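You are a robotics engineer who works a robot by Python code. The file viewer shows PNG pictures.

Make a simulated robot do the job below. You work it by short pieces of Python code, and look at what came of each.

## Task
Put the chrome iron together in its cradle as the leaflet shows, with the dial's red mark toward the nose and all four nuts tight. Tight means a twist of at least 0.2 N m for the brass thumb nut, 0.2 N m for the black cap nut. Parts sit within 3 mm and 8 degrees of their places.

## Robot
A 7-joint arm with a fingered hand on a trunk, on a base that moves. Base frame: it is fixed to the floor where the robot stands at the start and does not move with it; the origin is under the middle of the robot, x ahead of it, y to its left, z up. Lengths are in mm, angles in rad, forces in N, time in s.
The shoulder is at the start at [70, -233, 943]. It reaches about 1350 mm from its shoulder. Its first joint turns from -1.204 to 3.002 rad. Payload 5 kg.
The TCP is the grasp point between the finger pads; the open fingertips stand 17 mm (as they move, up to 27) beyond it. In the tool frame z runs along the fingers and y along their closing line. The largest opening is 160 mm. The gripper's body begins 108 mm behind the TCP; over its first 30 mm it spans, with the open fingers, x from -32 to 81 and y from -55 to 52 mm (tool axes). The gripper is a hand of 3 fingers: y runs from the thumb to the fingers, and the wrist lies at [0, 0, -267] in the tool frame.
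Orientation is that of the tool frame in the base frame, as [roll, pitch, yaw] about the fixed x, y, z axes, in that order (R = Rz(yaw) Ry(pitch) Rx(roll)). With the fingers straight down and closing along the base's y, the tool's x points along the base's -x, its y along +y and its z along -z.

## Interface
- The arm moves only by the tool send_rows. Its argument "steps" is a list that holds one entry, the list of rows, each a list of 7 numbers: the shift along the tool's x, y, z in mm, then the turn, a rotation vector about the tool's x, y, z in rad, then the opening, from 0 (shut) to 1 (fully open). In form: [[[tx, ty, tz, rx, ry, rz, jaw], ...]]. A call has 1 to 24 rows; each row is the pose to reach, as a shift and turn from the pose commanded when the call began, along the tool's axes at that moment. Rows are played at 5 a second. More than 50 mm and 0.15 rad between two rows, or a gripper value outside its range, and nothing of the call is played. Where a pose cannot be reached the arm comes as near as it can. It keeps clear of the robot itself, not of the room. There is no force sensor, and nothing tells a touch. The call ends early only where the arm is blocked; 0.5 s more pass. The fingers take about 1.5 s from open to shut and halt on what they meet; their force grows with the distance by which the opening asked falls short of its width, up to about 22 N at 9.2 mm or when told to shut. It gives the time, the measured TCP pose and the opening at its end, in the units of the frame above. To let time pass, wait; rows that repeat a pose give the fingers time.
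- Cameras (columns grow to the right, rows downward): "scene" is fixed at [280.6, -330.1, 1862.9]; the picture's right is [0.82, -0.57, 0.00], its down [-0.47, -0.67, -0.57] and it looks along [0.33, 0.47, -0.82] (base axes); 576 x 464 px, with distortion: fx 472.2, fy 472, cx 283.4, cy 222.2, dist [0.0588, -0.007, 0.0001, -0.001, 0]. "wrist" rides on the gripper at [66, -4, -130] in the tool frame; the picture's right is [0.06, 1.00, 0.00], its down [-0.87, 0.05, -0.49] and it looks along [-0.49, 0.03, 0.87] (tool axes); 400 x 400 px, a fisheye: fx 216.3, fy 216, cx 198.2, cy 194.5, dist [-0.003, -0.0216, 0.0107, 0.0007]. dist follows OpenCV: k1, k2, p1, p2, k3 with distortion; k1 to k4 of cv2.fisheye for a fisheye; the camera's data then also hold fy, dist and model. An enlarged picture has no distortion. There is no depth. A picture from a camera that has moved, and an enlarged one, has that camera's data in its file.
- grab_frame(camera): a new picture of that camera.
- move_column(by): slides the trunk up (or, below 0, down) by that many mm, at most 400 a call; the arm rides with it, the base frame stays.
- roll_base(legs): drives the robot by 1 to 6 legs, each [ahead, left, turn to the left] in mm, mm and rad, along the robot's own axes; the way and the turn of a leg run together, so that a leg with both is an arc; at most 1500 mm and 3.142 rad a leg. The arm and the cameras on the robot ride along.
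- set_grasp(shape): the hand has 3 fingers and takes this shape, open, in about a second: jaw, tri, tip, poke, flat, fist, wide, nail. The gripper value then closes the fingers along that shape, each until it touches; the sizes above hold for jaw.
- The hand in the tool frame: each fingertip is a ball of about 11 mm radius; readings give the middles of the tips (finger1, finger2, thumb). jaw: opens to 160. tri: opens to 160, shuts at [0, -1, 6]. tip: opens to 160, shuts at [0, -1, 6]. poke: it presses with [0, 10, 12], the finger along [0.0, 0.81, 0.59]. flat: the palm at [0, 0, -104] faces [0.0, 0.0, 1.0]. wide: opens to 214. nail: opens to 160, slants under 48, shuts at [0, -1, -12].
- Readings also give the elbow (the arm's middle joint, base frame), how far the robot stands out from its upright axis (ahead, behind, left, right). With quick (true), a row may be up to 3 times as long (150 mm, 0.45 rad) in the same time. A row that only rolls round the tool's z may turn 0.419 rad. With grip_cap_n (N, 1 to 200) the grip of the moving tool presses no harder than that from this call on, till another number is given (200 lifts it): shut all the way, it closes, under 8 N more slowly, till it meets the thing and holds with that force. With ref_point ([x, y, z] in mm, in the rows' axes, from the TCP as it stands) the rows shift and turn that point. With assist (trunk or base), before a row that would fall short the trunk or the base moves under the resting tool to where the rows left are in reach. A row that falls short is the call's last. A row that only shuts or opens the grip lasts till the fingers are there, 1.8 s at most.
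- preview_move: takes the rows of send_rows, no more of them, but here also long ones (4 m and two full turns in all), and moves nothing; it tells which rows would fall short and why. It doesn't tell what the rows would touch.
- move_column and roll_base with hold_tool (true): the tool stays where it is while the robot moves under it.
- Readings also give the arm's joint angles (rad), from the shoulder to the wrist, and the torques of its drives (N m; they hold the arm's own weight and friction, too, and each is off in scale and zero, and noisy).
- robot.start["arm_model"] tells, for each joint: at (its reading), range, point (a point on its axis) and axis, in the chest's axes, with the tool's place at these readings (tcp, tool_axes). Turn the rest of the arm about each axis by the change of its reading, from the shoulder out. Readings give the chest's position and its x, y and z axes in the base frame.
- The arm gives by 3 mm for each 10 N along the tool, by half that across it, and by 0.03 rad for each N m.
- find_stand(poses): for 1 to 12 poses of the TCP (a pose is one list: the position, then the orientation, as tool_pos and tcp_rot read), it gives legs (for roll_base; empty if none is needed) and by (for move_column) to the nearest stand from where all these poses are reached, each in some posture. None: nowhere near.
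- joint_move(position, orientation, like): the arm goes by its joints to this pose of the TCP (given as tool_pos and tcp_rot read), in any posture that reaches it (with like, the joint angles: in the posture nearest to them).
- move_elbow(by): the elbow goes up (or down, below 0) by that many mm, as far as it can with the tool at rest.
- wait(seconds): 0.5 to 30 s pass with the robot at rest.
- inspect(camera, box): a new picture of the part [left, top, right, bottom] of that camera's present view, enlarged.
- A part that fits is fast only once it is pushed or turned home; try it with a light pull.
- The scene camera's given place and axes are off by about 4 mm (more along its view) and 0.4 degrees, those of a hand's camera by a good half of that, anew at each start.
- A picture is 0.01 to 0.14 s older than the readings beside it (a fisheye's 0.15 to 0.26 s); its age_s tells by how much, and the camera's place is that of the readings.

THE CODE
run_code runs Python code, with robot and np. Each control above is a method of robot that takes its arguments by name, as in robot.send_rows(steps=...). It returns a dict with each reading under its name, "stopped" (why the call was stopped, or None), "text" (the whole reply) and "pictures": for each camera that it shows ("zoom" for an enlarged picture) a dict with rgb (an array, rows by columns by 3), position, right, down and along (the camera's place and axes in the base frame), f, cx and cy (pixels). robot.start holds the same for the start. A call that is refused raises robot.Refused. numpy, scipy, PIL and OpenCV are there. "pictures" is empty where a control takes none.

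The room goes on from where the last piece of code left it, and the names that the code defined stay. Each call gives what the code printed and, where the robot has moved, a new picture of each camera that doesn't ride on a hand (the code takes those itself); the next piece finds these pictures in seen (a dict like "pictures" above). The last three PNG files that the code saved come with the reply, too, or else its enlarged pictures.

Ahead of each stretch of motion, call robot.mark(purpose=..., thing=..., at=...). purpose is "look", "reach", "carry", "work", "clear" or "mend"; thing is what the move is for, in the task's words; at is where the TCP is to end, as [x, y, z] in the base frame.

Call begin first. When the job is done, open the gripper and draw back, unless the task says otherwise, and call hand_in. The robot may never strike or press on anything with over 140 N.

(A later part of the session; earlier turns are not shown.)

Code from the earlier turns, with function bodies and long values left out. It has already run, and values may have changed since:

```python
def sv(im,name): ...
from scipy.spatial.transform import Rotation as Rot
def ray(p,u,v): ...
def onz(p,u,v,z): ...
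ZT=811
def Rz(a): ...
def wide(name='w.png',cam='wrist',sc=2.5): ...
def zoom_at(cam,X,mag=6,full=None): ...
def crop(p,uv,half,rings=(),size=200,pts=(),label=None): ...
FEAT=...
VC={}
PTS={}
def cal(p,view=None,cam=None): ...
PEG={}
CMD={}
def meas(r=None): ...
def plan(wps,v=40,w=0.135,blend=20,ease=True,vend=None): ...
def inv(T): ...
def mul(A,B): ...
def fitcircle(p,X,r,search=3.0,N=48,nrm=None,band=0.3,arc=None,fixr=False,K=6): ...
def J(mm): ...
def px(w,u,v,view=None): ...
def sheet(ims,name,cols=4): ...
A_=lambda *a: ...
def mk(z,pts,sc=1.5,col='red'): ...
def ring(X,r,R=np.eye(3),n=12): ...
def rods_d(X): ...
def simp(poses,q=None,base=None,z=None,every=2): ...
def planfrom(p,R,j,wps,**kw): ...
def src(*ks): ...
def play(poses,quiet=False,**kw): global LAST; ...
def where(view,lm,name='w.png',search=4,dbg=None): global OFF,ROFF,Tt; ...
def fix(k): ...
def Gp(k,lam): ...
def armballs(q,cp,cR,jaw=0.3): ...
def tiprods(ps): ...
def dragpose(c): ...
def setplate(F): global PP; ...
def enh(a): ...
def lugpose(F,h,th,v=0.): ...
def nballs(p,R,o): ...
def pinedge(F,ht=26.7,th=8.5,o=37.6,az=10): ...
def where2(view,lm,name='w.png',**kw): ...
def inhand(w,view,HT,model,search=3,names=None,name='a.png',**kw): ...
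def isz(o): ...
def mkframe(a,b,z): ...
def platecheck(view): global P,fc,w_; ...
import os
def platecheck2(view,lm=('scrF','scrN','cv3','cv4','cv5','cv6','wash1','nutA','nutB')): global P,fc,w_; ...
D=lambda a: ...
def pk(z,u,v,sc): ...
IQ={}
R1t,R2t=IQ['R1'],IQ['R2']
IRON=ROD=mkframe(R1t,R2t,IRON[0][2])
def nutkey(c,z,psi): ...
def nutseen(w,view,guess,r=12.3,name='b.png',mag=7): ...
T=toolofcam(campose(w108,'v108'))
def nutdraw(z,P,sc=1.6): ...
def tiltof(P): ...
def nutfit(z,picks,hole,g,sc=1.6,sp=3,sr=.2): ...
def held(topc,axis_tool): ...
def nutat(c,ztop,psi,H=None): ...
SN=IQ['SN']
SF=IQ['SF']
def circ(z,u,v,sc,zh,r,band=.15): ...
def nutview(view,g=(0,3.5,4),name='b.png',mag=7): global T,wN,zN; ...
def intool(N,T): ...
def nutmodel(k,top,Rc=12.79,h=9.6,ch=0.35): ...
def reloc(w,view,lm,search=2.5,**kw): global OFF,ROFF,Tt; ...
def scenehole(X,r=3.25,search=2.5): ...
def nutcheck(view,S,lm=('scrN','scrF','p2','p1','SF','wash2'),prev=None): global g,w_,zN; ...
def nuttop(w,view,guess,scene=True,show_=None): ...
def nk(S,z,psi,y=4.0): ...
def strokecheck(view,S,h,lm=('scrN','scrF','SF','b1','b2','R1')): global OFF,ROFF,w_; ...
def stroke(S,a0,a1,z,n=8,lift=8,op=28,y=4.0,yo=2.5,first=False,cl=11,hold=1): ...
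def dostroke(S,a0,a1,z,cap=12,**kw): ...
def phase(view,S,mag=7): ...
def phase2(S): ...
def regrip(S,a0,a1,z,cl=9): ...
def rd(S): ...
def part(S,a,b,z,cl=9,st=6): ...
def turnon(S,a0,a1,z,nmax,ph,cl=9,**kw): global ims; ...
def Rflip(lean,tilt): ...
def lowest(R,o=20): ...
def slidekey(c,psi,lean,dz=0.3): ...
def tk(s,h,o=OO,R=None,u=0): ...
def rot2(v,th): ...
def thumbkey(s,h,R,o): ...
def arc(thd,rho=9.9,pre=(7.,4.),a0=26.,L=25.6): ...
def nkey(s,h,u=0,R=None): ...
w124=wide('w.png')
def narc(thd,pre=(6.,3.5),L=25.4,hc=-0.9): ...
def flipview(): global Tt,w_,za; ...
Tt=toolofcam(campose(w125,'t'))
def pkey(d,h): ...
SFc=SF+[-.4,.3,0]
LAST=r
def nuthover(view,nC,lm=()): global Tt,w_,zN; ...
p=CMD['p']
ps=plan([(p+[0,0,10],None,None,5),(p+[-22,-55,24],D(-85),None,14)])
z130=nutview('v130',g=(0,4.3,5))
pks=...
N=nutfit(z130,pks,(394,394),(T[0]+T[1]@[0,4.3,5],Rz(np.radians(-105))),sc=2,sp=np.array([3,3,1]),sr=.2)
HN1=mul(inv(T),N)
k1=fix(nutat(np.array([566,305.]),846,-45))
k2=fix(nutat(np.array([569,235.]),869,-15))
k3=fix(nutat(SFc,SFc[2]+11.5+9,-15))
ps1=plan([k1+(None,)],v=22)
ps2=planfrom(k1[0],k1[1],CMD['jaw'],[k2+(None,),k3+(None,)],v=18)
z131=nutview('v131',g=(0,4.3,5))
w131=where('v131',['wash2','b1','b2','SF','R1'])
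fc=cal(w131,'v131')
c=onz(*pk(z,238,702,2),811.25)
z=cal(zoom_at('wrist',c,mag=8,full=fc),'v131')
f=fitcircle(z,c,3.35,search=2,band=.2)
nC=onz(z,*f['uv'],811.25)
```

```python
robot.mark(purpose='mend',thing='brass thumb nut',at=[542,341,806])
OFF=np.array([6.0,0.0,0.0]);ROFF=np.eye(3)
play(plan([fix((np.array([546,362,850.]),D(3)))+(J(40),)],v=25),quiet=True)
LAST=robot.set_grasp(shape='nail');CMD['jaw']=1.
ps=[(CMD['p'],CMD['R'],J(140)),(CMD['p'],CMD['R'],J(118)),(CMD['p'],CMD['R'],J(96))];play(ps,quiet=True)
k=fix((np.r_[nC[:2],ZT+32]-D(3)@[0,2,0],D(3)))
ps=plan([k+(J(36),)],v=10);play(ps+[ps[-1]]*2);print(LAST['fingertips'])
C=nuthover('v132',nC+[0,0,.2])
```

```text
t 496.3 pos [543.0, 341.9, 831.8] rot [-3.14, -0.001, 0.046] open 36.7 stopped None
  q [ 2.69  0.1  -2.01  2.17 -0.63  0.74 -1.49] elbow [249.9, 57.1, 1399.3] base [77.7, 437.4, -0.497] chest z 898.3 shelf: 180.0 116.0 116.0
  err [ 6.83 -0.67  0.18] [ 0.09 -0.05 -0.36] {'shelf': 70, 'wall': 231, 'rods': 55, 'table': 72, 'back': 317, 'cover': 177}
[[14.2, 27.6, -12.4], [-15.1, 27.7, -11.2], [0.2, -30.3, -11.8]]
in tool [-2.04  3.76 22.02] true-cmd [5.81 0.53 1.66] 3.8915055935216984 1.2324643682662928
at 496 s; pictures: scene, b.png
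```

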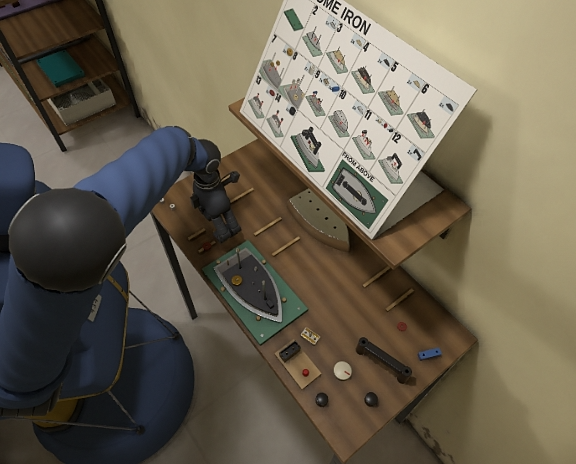

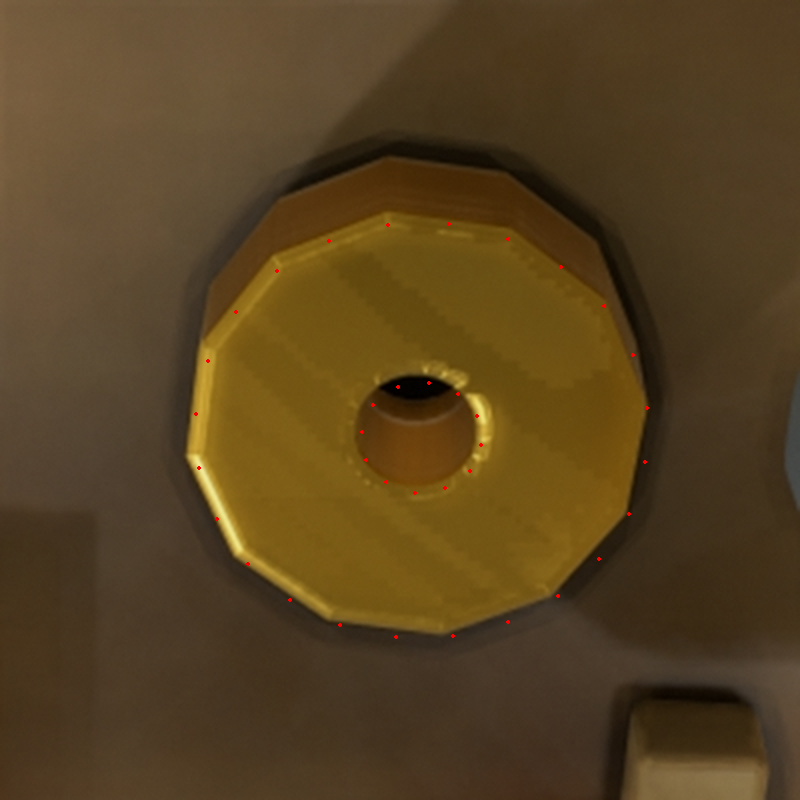

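```python
cs=[(387,212),(274,257),(202,346),(189,458),(236,556),(332,620),(445,634),(553,595),(629,513),(646,405),(604,303),(512,228)]
Np=nutfit(zN,[(k,1,u,v) for k,(u,v) in enumerate(cs)],None,(C,Rz(np.radians(12))),sc=2,sp=10,sr=1e-4);t_=Tt[1].T@(Np[0]-Tt[0]);print(t_,np.degrees(np.arctan2(Np[1][1,0],Np[1][0,0]))%30)
assert 19<t_[2]<24
R=D(12);p=CMD['p']+(Np[0]-Tt[0])-R@[0,2.2,0]+[0,0,-4.8]
ps=plan([(p+[0,0,12],R,J(35)),(p,R,J(32),5)],v=10)
play(ps+[(p,R,J(32))]+[(p,R,J(20)),(p,R,J(10))]+[(p,R,0.)]*5,grip_cap_n=5);print(LAST['fingertips'])
z133=nutview('v133',g=(0,2.2,-4.8));T133=T
```

```text
fit n 12 res [1.1 0.1 1.5 0.4 0.9 1.5 0.3 0.5 1.7 1.5 2.8 1.3] sd [0.11 0.02 0.24] [0.01 0.01 0.09]
[-1.38  3.5  21.04] 13.736983934287528
t 500.1 pos [540.1, 341.1, 807.9] rot [-3.137, 0.002, 0.208] open 13.7 stopped None
  q [ 2.67  0.08 -2.04  2.2  -0.59  0.69 -1.64] elbow [257.3, 63.6, 1395.8] base [77.7, 437.4, -0.497] chest z 898.5 shelf: 176.0 126.0 126.0
  err [ 5.57 -0.1   2.13] [ 0.23  0.17 -0.08] {'shelf': 79, 'wall': 235, 'rods': 53, 'table': 46, 'back': 320, 'cover': 164}
[[14.5, 17.3, -12.0], [-15.0, 17.6, -11.9], [0.2, -18.6, -14.4]]
at 500 s; pictures: scene, b.png
```

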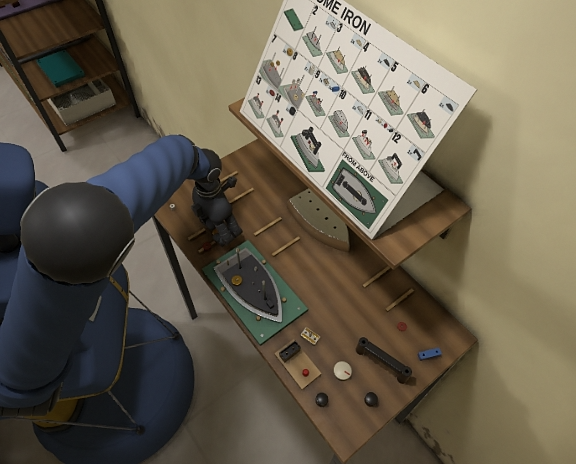

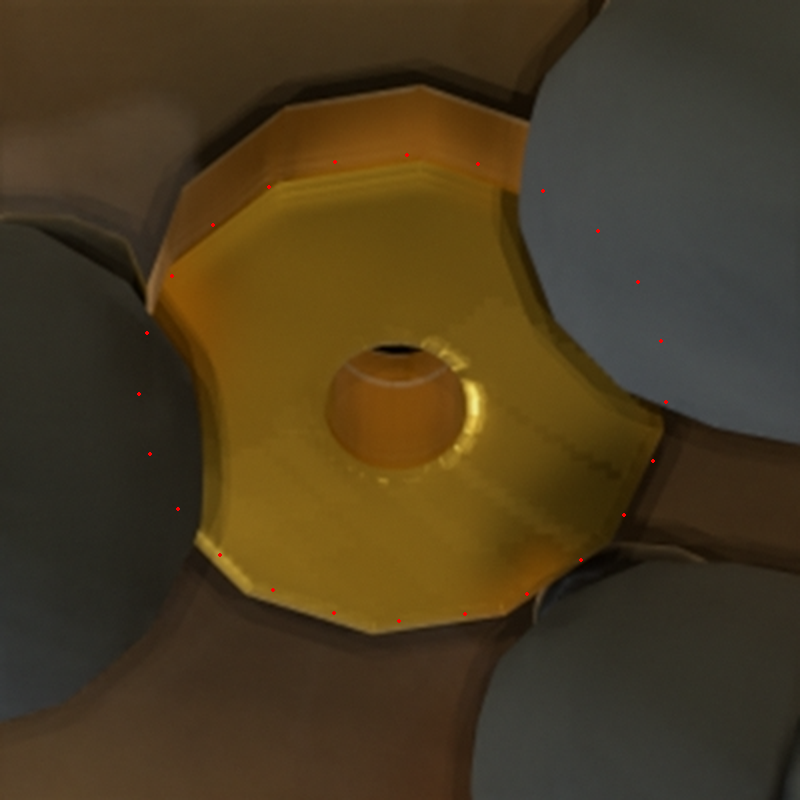

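```python
p=CMD['p'];R=CMD['R']
play([(p-[0,0,d],R,0.) for d in (1.2,2.4,2.8,2.8,2.8)],quiet=True);z134=nutview('v134',g=(0,2.2,-6.5));T134=T;print(LAST['fingertips'],meas()[0])
robot.mark(purpose='carry',thing='brass thumb nut',at=[556,177,848])
ps=plan([(p+[0,0,8],None,None,5),(p+[24,-12,16],D(3),None,6)]);play(ps+[ps[-1]]*2);print(LAST['fingertips'])
z135=nutview('v135',g=(0,2.2,-6.5));T135=T
sheet([mk(z,[],sc=2) for z in (z134,z135)],'b.png',2)
```

```text
[[15.0, 16.4, -12.1], [-15.0, 17.6, -11.9], [0.2, -18.6, -14.4]] [540.6 340.8 807.4]
t 503.3 pos [562.9, 327.8, 822.8] rot [-3.137, 0.001, 0.052] open 13.1 stopped None
  q [ 2.66  0.09 -2.05  2.14 -0.64  0.73 -1.54] elbow [265.5, 55.0, 1389.6] base [77.7, 437.4, -0.497] chest z 898.5 shelf: 156.0 98.0 98.0
  err [ 4.37 -1.4   1.03] [ 0.26  0.07 -0.02] {'shelf': 52, 'wall': 211, 'rods': 44, 'table': 61, 'back': 321, 'cover': 151}
[[15.0, 16.4, -12.1], [-15.0, 17.6, -11.9], [0.0, -18.8, -12.5]]
at 503 s; pictures: scene, b.png
```

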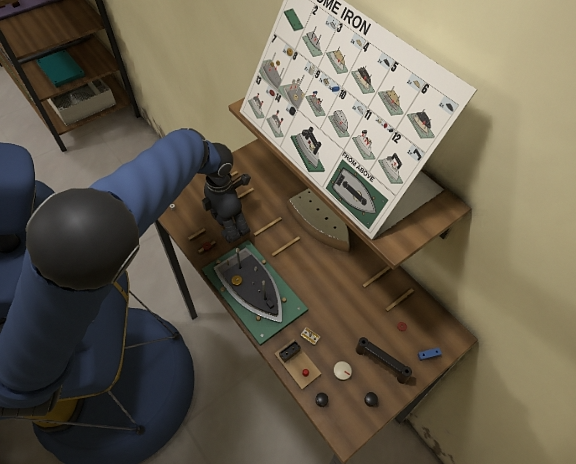

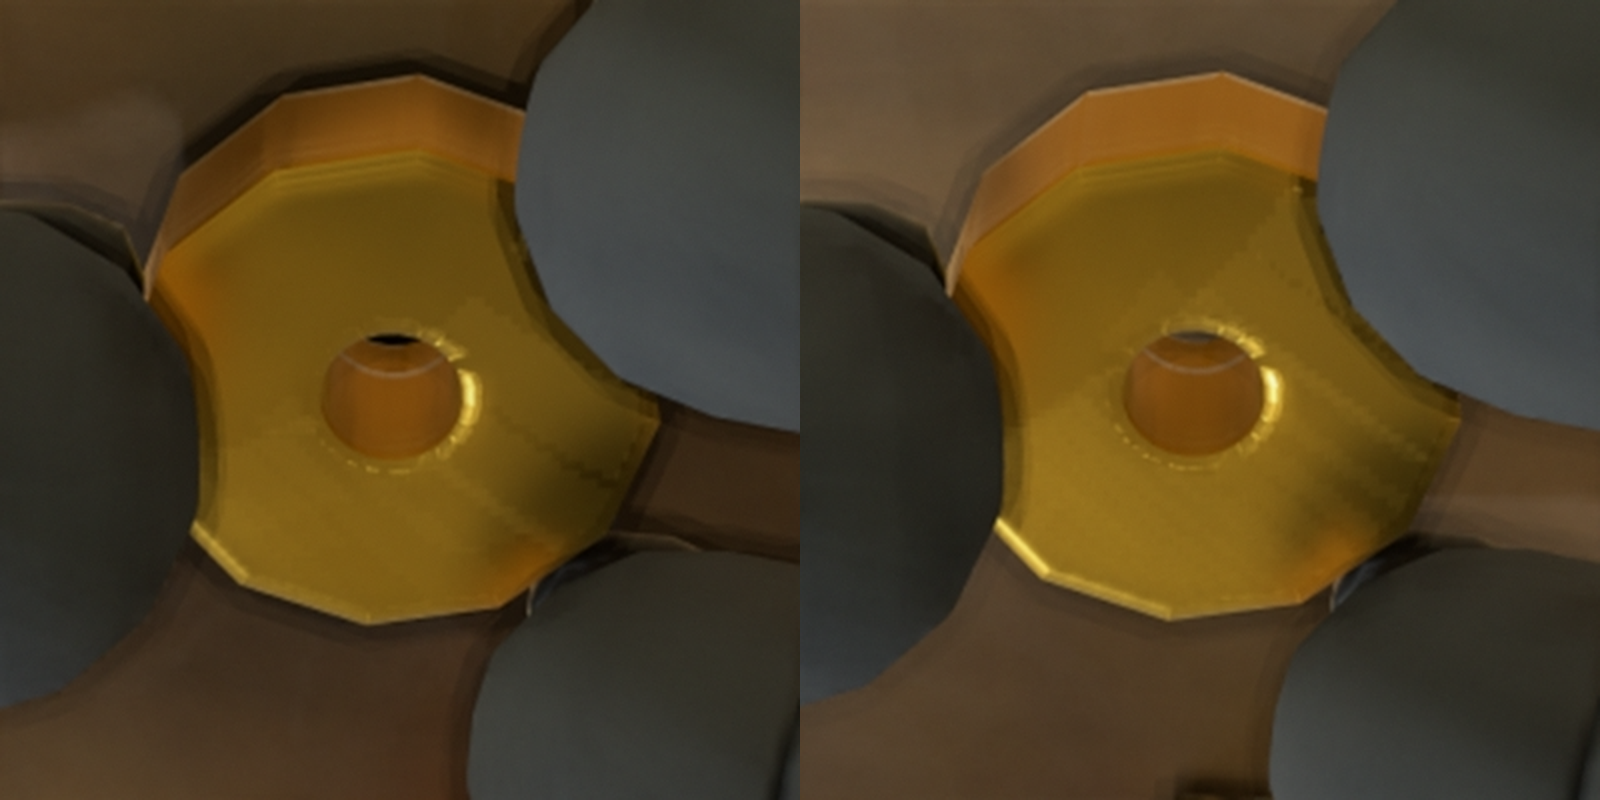

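```python
pks=[(0,1,424,150),(1,1,278,168),(5,1,243,578),(6,1,370,620),(7,1,503,603),(9,1,661,418),(0,0,422,71),(1,0,287,92),(2,0,185,175)]
N=nutfit(z135,pks,(395,394),(T[0]+T[1]@[0,2.2,-5.5],Rz(np.radians(-3))),sc=2,sp=np.array([3,3,1]),sr=.2);intool(N,T);HN1=mul(inv(T),N);HN=held(HN1[0],np.degrees(HN1[1][:2,2])*.7)
OFF=np.array([5.6,-0.6,0.3])
k1=fix(nutat(np.array([571,285.]),862,2));k2=fix(nutat(np.array([571,205.]),870,0));k3=fix(nutat(SFc,SFc[2]+11.5+6,-3))
ps=plan([k1+(None,),k2+(None,),k3+(None,10)],v=20)
simp(ps,every=0)
print(min(rods_d(np.array([p+OFF+R@A_(x,y,z) for x,y,z in ((-15,17,-12),(-15,45,-17),(-15,58,-55),(0,-19,-13),(0,-47,-17),(0,-60,-55))])).min() for p,R,j in ps))
play(ps+[ps[-1]]*2);print(LAST['fingertips'])
w136=wide('w.png');VC['v136']=np.zeros(6);reloc(w136,'v136',['p1','p2','R2','SN','scrF','scrN','wash2','cv3','cv4','cv5','cv6'],search=3)
g=mul(Tt,HN);print('nut-stud',g[0]-SFc,tiltof(g),OFF)
```

```text
fit n 10 res [2.2 1.2 1.3 0.3 1.2 0.9 1.5 0.8 2.3 0.6] sd [0.11 0.02 0.22] [0.27 0.27 0.12]
tilt [-0.15  0.1 ] in tool [-0.54  1.88 -5.32] axis in tool [-0.3  -0.37]
worst {'shelf': 45, 'wall': 209, 'rods': 7, 'table': 66, 'back': 294, 'cover': 156, 'm': 23}
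20.180019238957993
t 506.2 pos [557.2, 177.2, 856.7] rot [-3.137, 0.005, -0.051] open 13.1 stopped None
  q [ 2.62  0.34 -2.09  2.15 -0.92  0.76 -1.78] elbow [206.7, -76.6, 1360.3] base [77.7, 437.4, -0.497] chest z 898.4 shelf: 176.0 107.0 107.0
  err [ 6.15 -0.56 -0.24] [0.01 0.08 0.08] {'shelf': 60, 'wall': 225, 'rods': 0, 'table': 96, 'back': 304, 'cover': 182}
[[16.0, 16.9, -11.1], [-15.0, 17.6, -11.9], [-1.2, -17.6, -13.5]]
loc v136 ['SN', 'scrF'] res [0. 0.] world corr [-0.44 -0.78 -2.25] [0.05 0.01 0.06] sd [0.71 0.76 0.49]
nut-stud [-0.64  1.29 15.49] [ 0.13 -0.06] [ 4.95  0.7  -1.71]
at 506 s; pictures: scene, w.png, dbg.png
```

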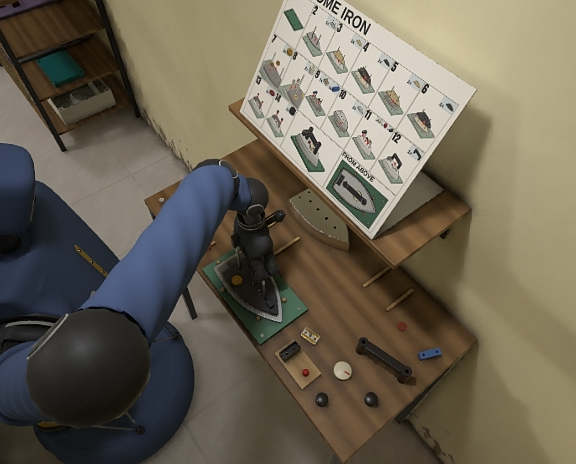

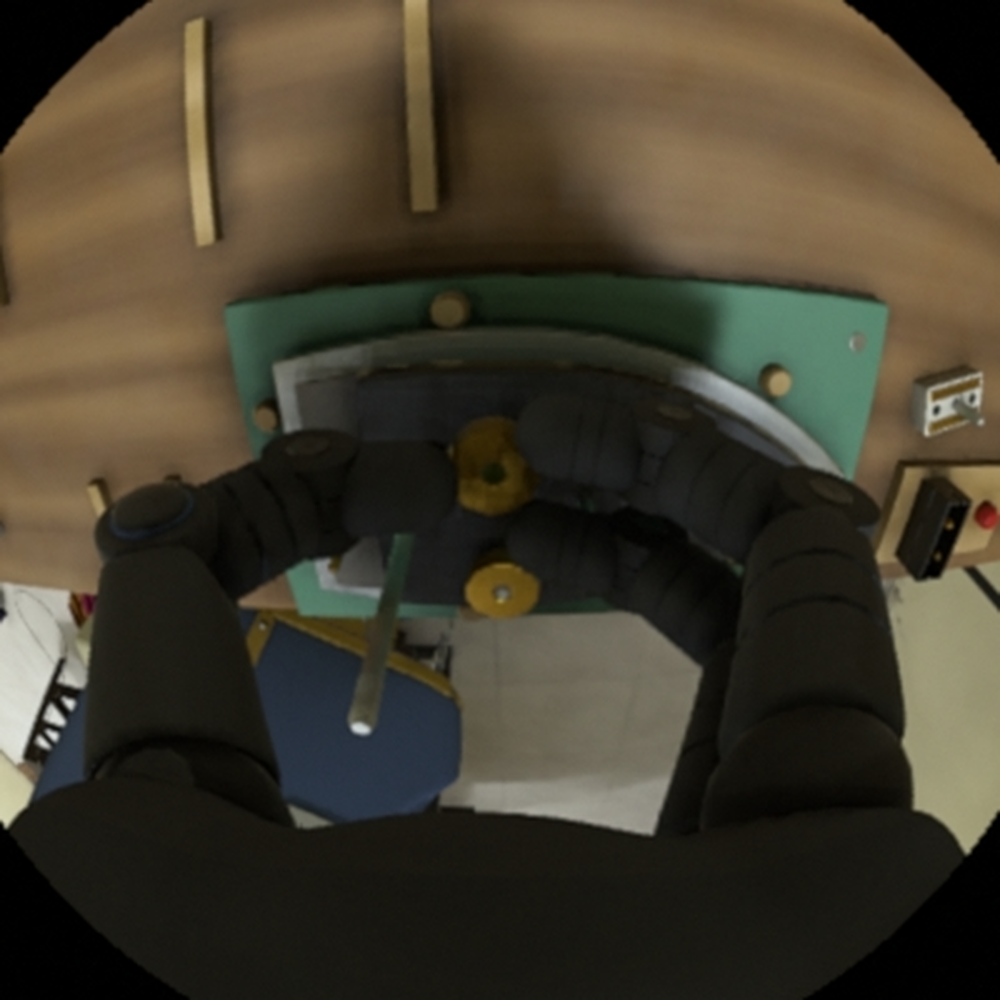

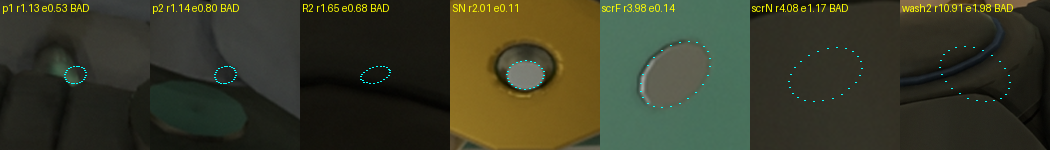

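```python
def scenetops(names,mag=24):
    out={};ims=[]
    for n in names:
        X=IQ[n];z=cal(zoom_at('scene',X,mag=mag));r=1.85 if n[0] in 'SR' else 1.15;f=fitcircle(z,X,r,search=1.8,band=.2);Y=onz(z,*f['uv'],X[2]);out[n]=Y
        print(n,(Y-X)[:2],'r %.2f e %.2f'%(f['r'],f['res']));ims.append(crop(z,f['uv'],60,[f['ring']],size=260,label=n))
    sheet(ims,'a.png',6);return out
St=scenetops(['SN','R1','R2','SF']);print(PEG)
fc=cal(w136,'v136');z=cal(zoom_at('wrist',IQ['R1'],mag=12,full=fc),'v136');z2=cal(zoom_at('wrist',g[0],mag=7,full=fc),'v136')
sheet([mk(z,ring(IQ['R1'],1.85),sc=2),nutdraw(z2,mul(Tt,HN1),2)],'b.png',2)
```

```text
SN [-0.19  0.02] r 2.00 e 0.26
R1 [-0.14 -0.  ] r 2.00 e 0.44
R2 [-1.   -0.28] r 1.98 e 0.20
SF [ 1.7  -0.44] r 1.76 e 0.86
{'HF': array([552.63, 254.5 , 819.66]), 'HN': array([493.85, 252.09, 819.5 ]), 'SF': array([587.46, 186.4 , 821.61]), 'SN': array([463.27, 181.43, 820.99]), 'NF': array([568.03,  71.2 , 821.42]), 'NN': array([492.25,  68.65, 819.83])}
at 506 s; pictures: a.png, b.png
```

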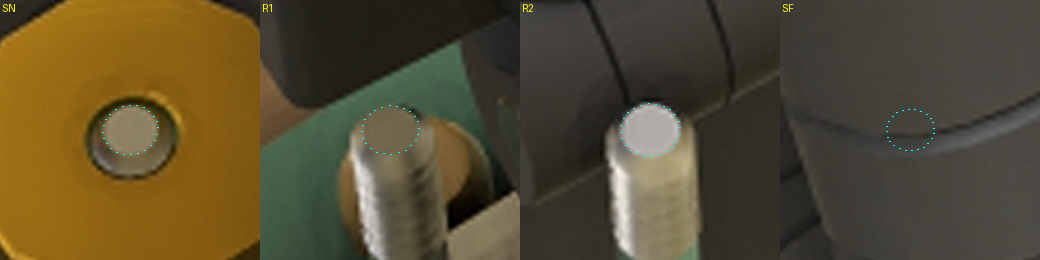

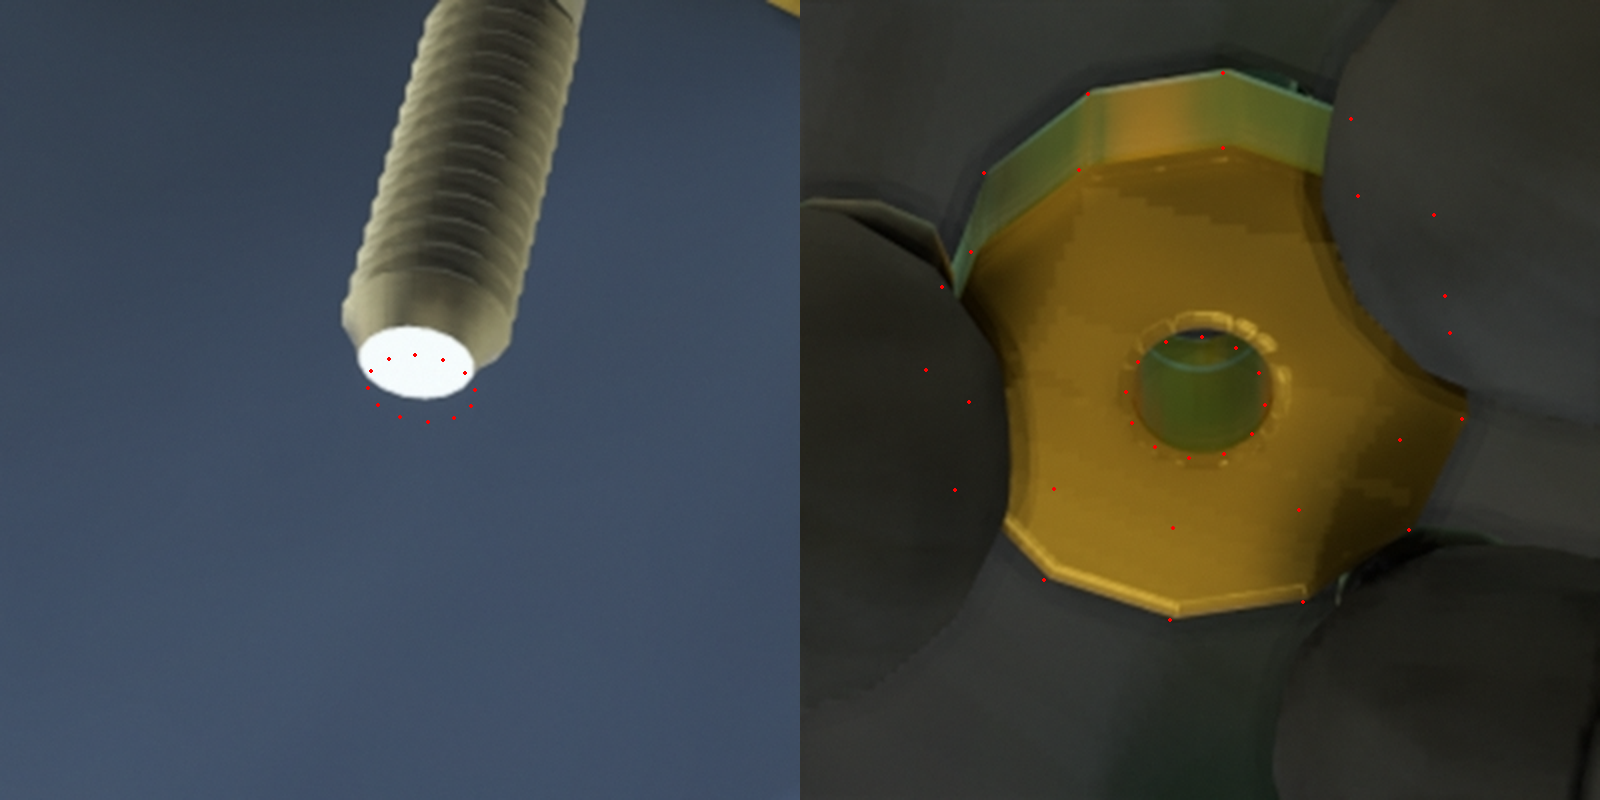

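```python
def updiron(St,names):
    global IRON,ROD,R1t,R2t,SN,SF
    A=np.array([IQ[n][:2] for n in names]);B=np.array([St[n][:2] for n in names]);a,b=A.mean(0),B.mean(0)
    th=np.arctan2(np.sum((A-a)[:,0]*(B-b)[:,1]-(A-a)[:,1]*(B-b)[:,0]),np.sum((A-a)*(B-b)))
    for n in IQ:
        IQ[n]=np.r_[b+Rz(th)[:2,:2]@(IQ[n][:2]-a),IQ[n][2]]
        if n in FEAT: PTS[n]=IQ[n].copy();FEAT[n]=(IQ[n].copy(),1.95 if n[0] in 'SR' else 1.15)
    R1t,R2t,SN,SF=IQ['R1'],IQ['R2'],IQ['SN'],IQ['SF'];IRON=ROD=mkframe(R1t,R2t,IRON[0][2]);print('turn',np.degrees(th),'shift',b-a)
updiron(St,['SN','R1','R2'])
reloc(w136,'v136',['SN','R1','scrF'],search=2)
g=mul(Tt,HN);print('nut-stud',g[0]-SF,tiltof(g),OFF)
```

```text
turn -0.48438436188087935 shift [-0.44 -0.09]
loc v136 ['SN', 'R1', 'scrF'] res [0.2 0.2 0. ] world corr [-1.1  -1.92 -1.04] [ 0.43 -0.32 -0.08] sd [0.6  0.68 0.53]
nut-stud [-0.7   1.84 16.3 ] [-0.2  -0.44] [ 5.02  0.58 -0.88]
at 506 s; pictures: dbg.png
```

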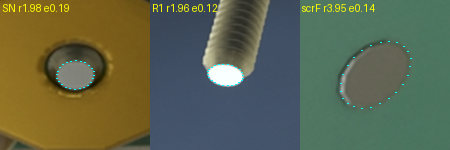

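```python
p=CMD['p']+[0.7,-1.7,-3.0];R=CMD['R']
play([(CMD['p']+[.7,-1.7,-1.5],R,0.),(p,R,0.),(p,R,0.),(p,R,0.)])
w137=wide('w.png');os.remove('w.png');VC['v137']=np.zeros(6);reloc(w137,'v137',['SN','R1','scrF'],search=3)
g=mul(Tt,HN);print('nut-stud',g[0]-SF,tiltof(g),OFF)
```

```text
t 507.1 pos [557.2, 175.6, 853.5] rot [-3.137, 0.005, -0.051] open 13.1 stopped None
  q [ 2.61  0.34 -2.09  2.15 -0.92  0.75 -1.78] elbow [208.5, -75.5, 1356.1] base [77.7, 437.4, -0.497] chest z 898.4 shelf: 174.0 106.0 106.0
  err [ 5.45 -0.46 -0.44] [0.01 0.08 0.08] {'shelf': 59, 'wall': 224, 'rods': -1, 'table': 94, 'back': 304, 'cover': 180}
loc v137 ['SN', 'R1', 'scrF'] res [0.2 0.2 0.1] world corr [-1.65 -0.7  -0.41] [ 0.44 -0.34 -0.11] sd [0.62 0.71 0.52]
nut-stud [ 0.06  0.14 14.19] [-0.15 -0.38] [5.08 0.57 0.  ]
at 507 s; pictures: scene, dbg.png
```

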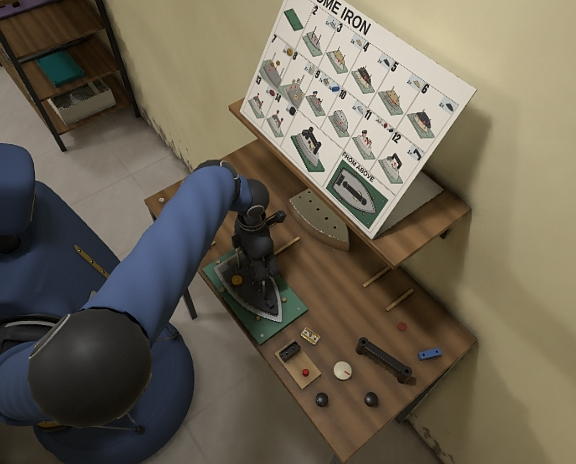

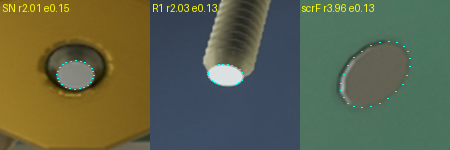

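```python
p=CMD['p']
play([(p-[0,0,d],R,0.) for d in (1,2.5,4.2,6,7.7,8.8,8.8,8.8)]);print(LAST['fingertips'])
w138=wide('w.png');os.remove('w.png');VC['v138']=np.zeros(6);reloc(w138,'v138',['SN','R1','scrF'],search=3);os.remove('dbg.png')
g=mul(Tt,HN);print('nut-stud',g[0]-SF,tiltof(g),OFF)
z2=cal(zoom_at('wrist',g[0],mag=7,full=cal(w138,'v138')),'v138');sv(nutdraw(z2,mul(Tt,HN1),2),'b.png')
```

```text
t 509.2 pos [556.7, 174.3, 845.4] rot [-3.135, 0.006, -0.054] open 12.1 stopped None
  q [ 2.6   0.34 -2.09  2.16 -0.91  0.73 -1.78] elbow [217.2, -82.7, 1355.3] base [77.7, 437.4, -0.497] chest z 898.4 shelf: 171.0 106.0 106.0
  err [ 4.95 -1.76  0.26] [ 0.13  0.13 -0.09] {'shelf': 60, 'wall': 224, 'rods': -2, 'table': 85, 'back': 305, 'cover': 174}
[[15.1, 16.1, -11.8], [-14.5, 15.7, -12.0], [0.5, -19.3, -13.0]]
loc v138 ['SN', 'R1', 'scrF'] res [0.2 0.2 0. ] world corr [-1.41 -0.42  0.47] [ 0.39 -0.26 -0.08] sd [0.59 0.7  0.45]
nut-stud [-0.73 -0.97  5.13] [-0.18 -0.32] [ 4.29 -0.54 -0.25]
at 509 s; pictures: scene, b.png
```

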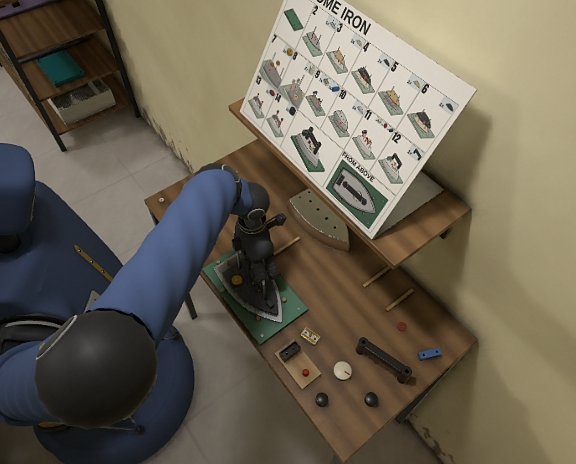

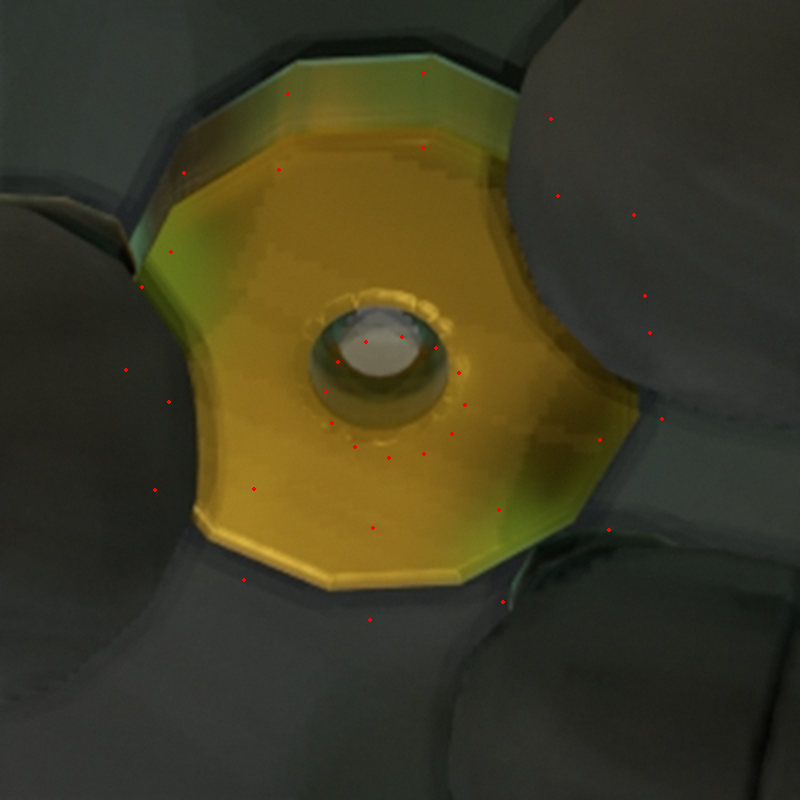

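```python
p=CMD['p'];R=CMD['R']
ps=[(p,R,J(18)),(p+[0,0,1],R,J(26)),(p+[0,0,5],R,J(30))]+planfrom(p+[0,0,5],R,J(30),[(p+[11,0,34],D(8),J(40))],v=12)
play(ps,quiet=True,grip_cap_n=200)
LAST=robot.set_grasp(shape='tri');CMD['jaw']=1.
robot.mark(purpose='work',thing='brass thumb nut',at=[556,179,851])
OFF=np.array([5.2,-0.3,0.0]);ROFF=Rot.from_rotvec(np.radians([0.1,0,-.05])).as_matrix()
p=CMD['p'];R=CMD['R'];ZG=851.2
ps=[(p,R,J(o)) for o in (138,116,94,72,50,36)]
k=nk(SF,ZG+10,10,2.5);ps+=planfrom(p,R,J(36),[k+(J(30),),nk(SF,ZG+1,10,2.5)+(J(28),5)],v=10)
play(ps+[ps[-1]]*2);print(LAST['fingertips'])
w139=wide('w.png');VC['v139']=np.zeros(6);o,ro=OFF,ROFF;reloc(w139,'v139',['SN','R1','scrF'],search=3);os.remove('dbg.png');print(OFF,Tt[1].T@(SF-Tt[0]));OFF,ROFF=o,ro
ims=[];rd(SF);sheet(ims,'b.png')
```

```text
t 519.5 pos [556.9, 177.4, 852.4] rot [-3.141, 0.002, 0.173] open 29.8 stopped None
  q [ 2.62  0.33 -2.1   2.15 -0.9   0.75 -2.  ] elbow [207.7, -73.0, 1358.4] base [77.7, 437.4, -0.497] chest z 898.4 shelf: 176.0 108.0 108.0
  err [6.41 0.06 0.2 ] [ 0.11  0.12 -0.14] {'shelf': 61, 'wall': 226, 'rods': 6, 'table': 93, 'back': 303, 'cover': 179}
[[15.4, 24.1, 5.5], [-14.5, 24.5, 6.5], [0.1, -27.1, 4.9]]
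loc v139 ['SN', 'R1', 'scrF'] res [1.5 0.6 0.6] world corr [0.14 0.28 1.12] [ 0.43  0.15 -0.24] sd [0.66 0.61 0.54]
[6.18 1.3  0.82] [-1.19  3.99  7.93]
psi 9.8 phase 20.5 in hand 10.7 depth 2.85 tq7 -0.12 z 852.4 yawerr -0.14 [[15.4, 24.1, 5.5], [-14.5, 24.5, 6.5], [0.1, -27.1, 4.9]]
at 520 s; pictures: scene, b.png
```

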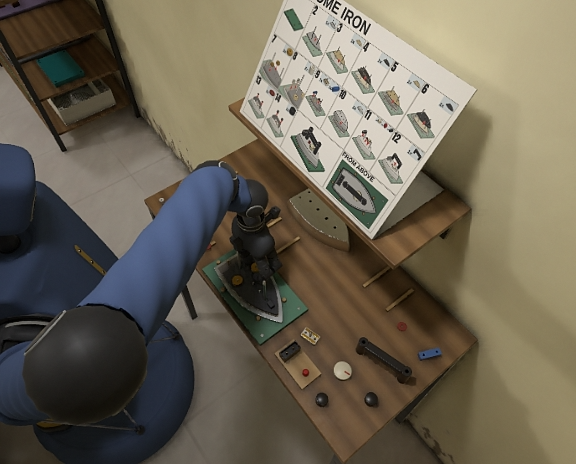

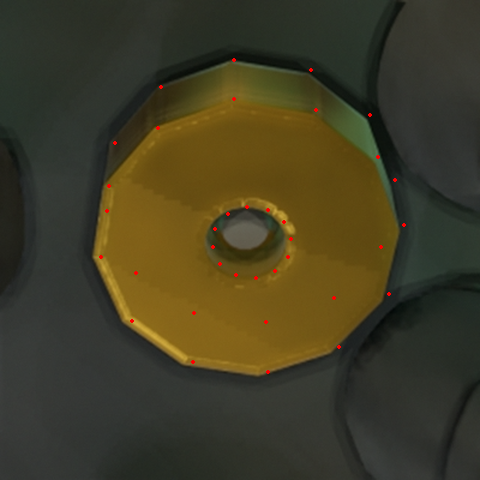

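```python
OFF=np.array([6.0,0.3,0.3]);ims=[]
def rundown(S,a0,a1,n,dep,first=False,zof=lambda d:np.clip(849.6+0.55*d,849.2,851.2),stop=-0.85):
    for i in range(n):
        r=play(stroke(S,a0,a1,zof(dep),first=first and i==0,cl=10,hold=1,n=7),quiet=True,quick=True,grip_cap_n=200)
        ph,psi,d2,I=phase2(S);ims.append(I);print('t',r['clock'],'depth %.2f'%d2,'adv %.2f'%(dep-d2),'tq',r['joint torques'][6],'open',r['opening'],'err',meas()[0]-CMD['p']-OFF)
        adv=dep-d2;dep=d2
        if dep<stop or adv<0.1 or adv>0.45: break
    return dep
dep=rundown(SF,10,-75,6,2.85,first=True)
sheet(ims[-4:],'b.png',4)
```

```text
t 522.5 depth 2.95 adv -0.10 tq -0.12 open 14.7 err [ 1.41 -0.82  1.33]
at 523 s; pictures: scene, b.png
```

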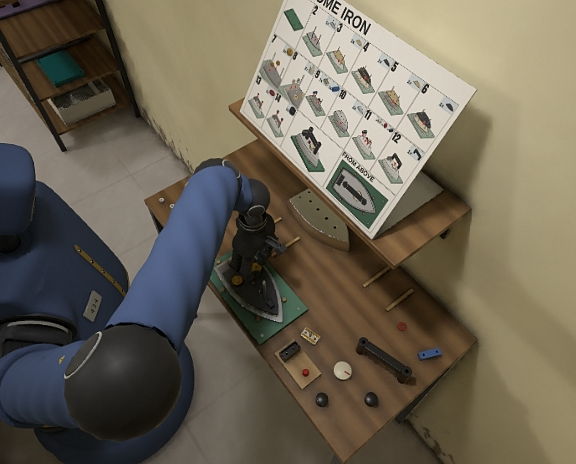

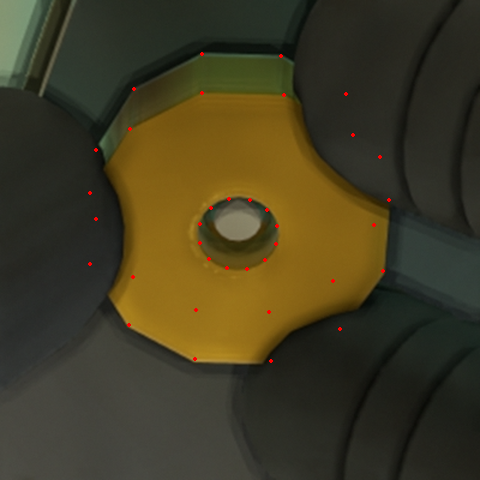

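```python
OFF=np.array([6.5,0.0,0.5]);ims=[]
dep=rundown(SF,10,-75,7,2.95)
sheet(ims[-4:],'b.png',4)
```

```text
t 527.5 depth 2.52 adv 0.43 tq -0.18 open 16.3 err [ 0.21 -0.42  0.8 ]
t 532.8 depth 2.27 adv 0.25 tq -0.19 open 11.9 err [-0.09 -0.52  0.71]
t 538.5 depth 2.04 adv 0.23 tq -0.12 open 9.8 err [-2.19  0.08  0.35]
t 544.4 depth 1.77 adv 0.27 tq -0.27 open 10.0 err [-0.19 -1.02  0.68]
t 549.6 depth 1.57 adv 0.21 tq -0.22 open 9.9 err [-0.59 -1.62  1.43]
t 555.0 depth 1.26 adv 0.30 tq -0.2 open 10.7 err [-1.69 -0.52  1.84]
t 560.6 depth 1.20 adv 0.06 tq -0.17 open 10.3 err [ 0.61 -2.52  0.51]
at 561 s; pictures: scene, b.png
```

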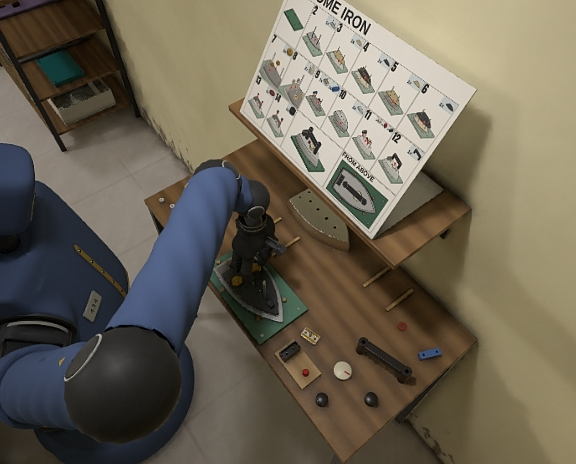

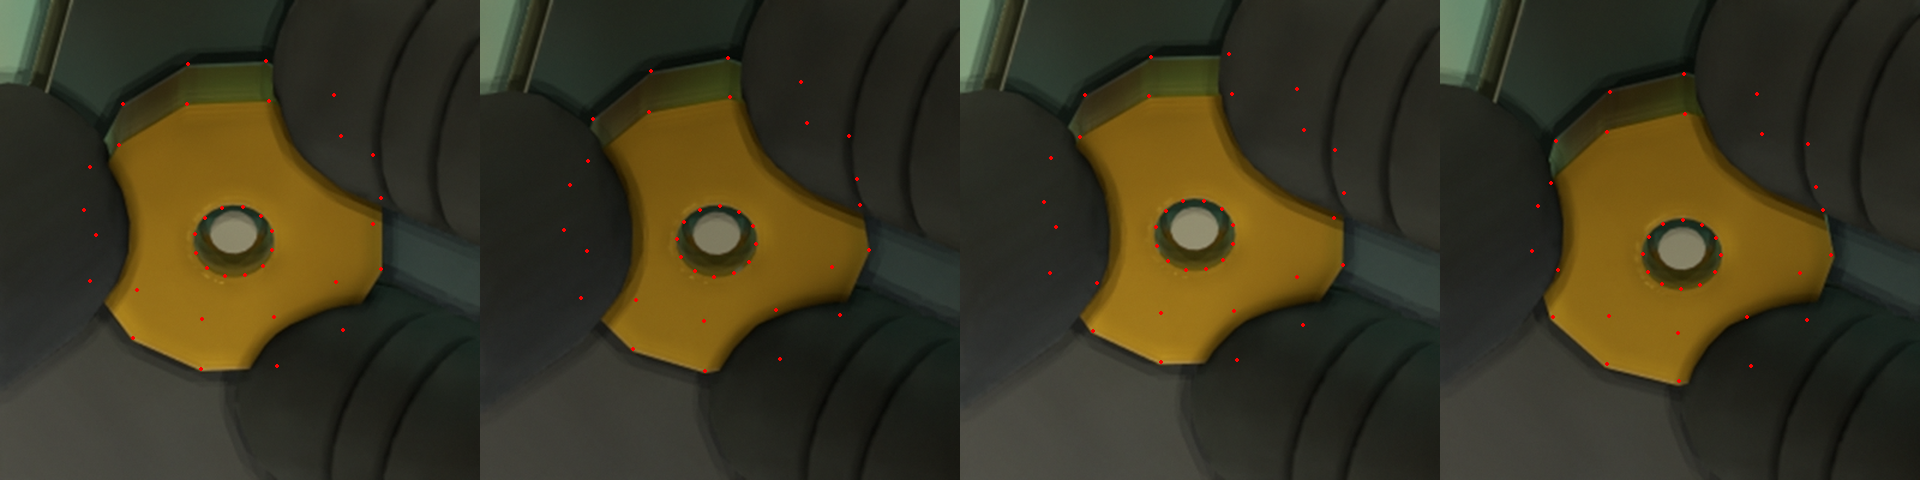

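```python
OFF=np.array([6.0,-0.7,0.8]);ims=[]
def rundown(S,a0,a1,n,dep,zof=lambda d:np.clip(849.7+0.55*d,849.2,851.2),stop=-0.85):
    last=.25
    for i in range(n):
        r=play(stroke(S,a0,a1,zof(dep),cl=9,hold=1,n=7),quiet=True,quick=True,grip_cap_n=200)
        ph,psi,d2,I=phase2(S);ims.append(I);print('t',r['clock'],'depth %.2f'%d2,'adv %.2f'%(dep-d2),'tq',r['joint torques'][6],'open',r['opening'],'err',meas()[0]-CMD['p']-OFF)
        adv=dep-d2;dep=d2
        if dep<stop or adv+last<0.25 or adv>0.6: break
        last=adv
    return dep
dep=rundown(SF,10,-75,9,dep)
sheet(ims[-4:],'b.png',4)
```

```text
t 565.6 depth 0.99 adv 0.20 tq -0.19 open 9.6 err [ 3.01 -0.42  1.64]
t 572.0 depth 0.66 adv 0.33 tq -0.08 open 12.1 err [0.11 0.18 1.05]
t 576.9 depth 0.46 adv 0.20 tq 0.03 open 9.2 err [2.41 1.08 1.74]
t 582.9 depth 0.26 adv 0.20 tq -0.05 open 9.3 err [2.31 1.18 1.85]
t 588.6 depth -0.04 adv 0.30 tq -0.17 open 10.0 err [ 0.51 -0.02  2.56]
t 594.2 depth -0.31 adv 0.27 tq -0.15 open 13.7 err [-0.09 -0.02  0.82]
t 599.3 depth -0.55 adv 0.24 tq -0.18 open 12.6 err [ 0.11 -0.12  1.37]
t 604.6 depth -0.83 adv 0.28 tq -0.2 open 10.0 err [ 0.31 -0.02  1.3 ]
t 609.5 depth -1.02 adv 0.19 tq -0.18 open 10.4 err [ 0.81 -1.02  0.86]
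at 610 s; pictures: scene, b.png
```

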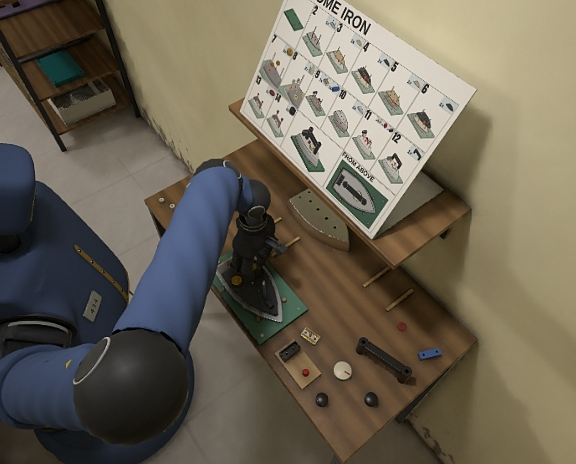

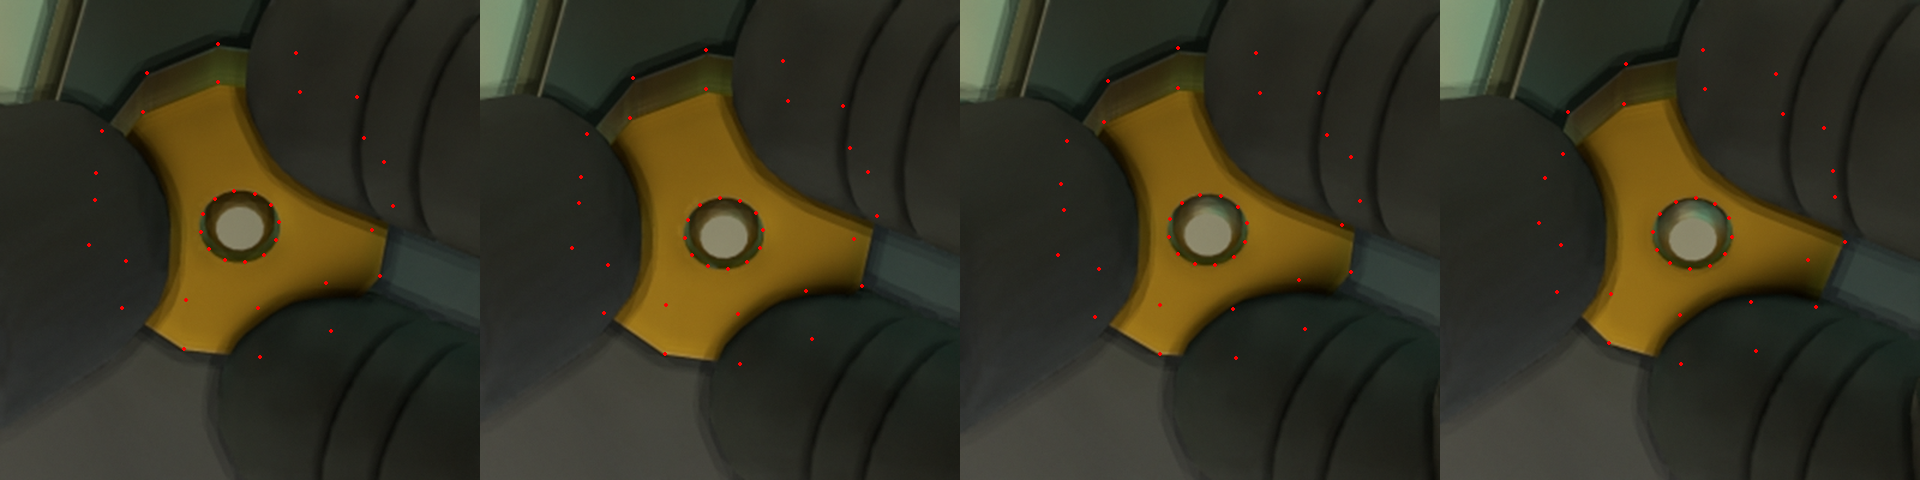

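```python
ims=[]
robot.mark(purpose="work",thing="brass thumb nut",at=[float(v) for v in nk(SF,848.6,-75)[0]])
regrip(SF,10,-75,848.6,cl=4);rd(SF)
part(SF,10,-30,848.6,cl=4);rd(SF)
sheet(ims,'a.png') if False else None
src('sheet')
```

```text
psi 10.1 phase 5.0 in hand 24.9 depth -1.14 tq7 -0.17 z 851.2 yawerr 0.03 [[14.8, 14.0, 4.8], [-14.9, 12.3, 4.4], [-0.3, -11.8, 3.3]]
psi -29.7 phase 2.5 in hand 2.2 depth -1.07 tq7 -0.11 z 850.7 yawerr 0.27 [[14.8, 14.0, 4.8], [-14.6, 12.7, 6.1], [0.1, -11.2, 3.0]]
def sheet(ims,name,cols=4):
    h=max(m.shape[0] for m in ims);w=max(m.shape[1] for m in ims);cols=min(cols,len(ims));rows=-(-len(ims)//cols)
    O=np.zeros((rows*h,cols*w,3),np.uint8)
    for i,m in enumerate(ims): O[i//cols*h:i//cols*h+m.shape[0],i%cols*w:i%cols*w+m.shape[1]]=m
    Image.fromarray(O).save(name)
at 615 s; pictures: scene, 1924_zoom.png, 1927_zoom.png
```

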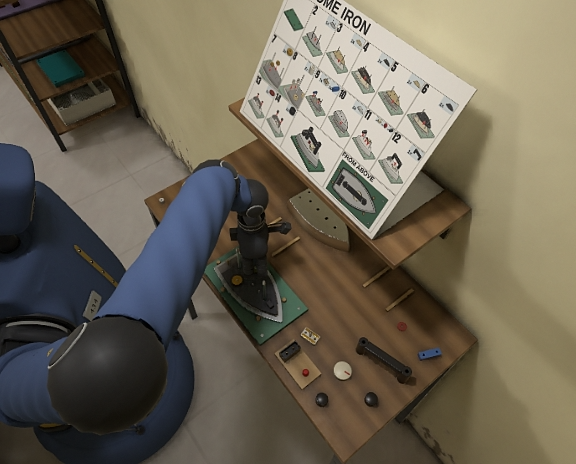

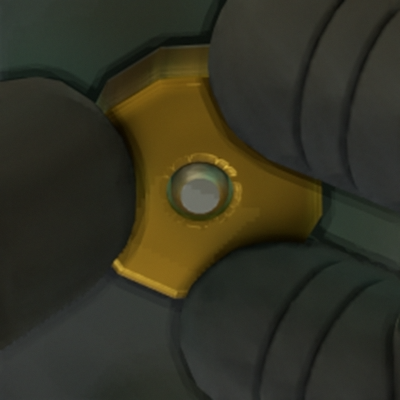

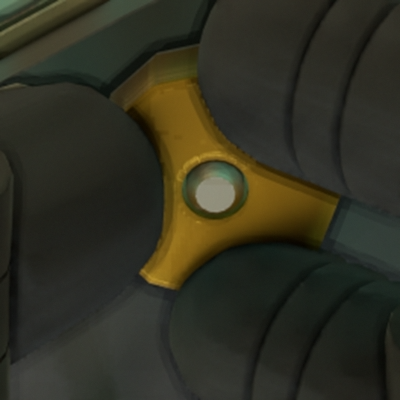

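```python
part(SF,-30,-52,848.6,cl=4);rd(SF)
part(SF,-52,-75,848.6,cl=4);rd(SF)
sheet(ims,'a.png')
```

```text
psi -51.8 phase 11.0 in hand 2.8 depth -1.09 tq7 -0.03 z 851.4 yawerr 0.16 [[14.8, 14.0, 4.8], [-15.1, 11.7, 5.0], [0.2, -11.9, 3.5]]
psi -74.9 phase 22.0 in hand 6.9 depth -0.42 tq7 -0.20 z 850.2 yawerr 0.12 [[14.6, 11.4, 4.7], [-14.2, 10.3, 5.6], [0.4, -13.0, 3.0]]
at 618 s; pictures: scene, a.png
```

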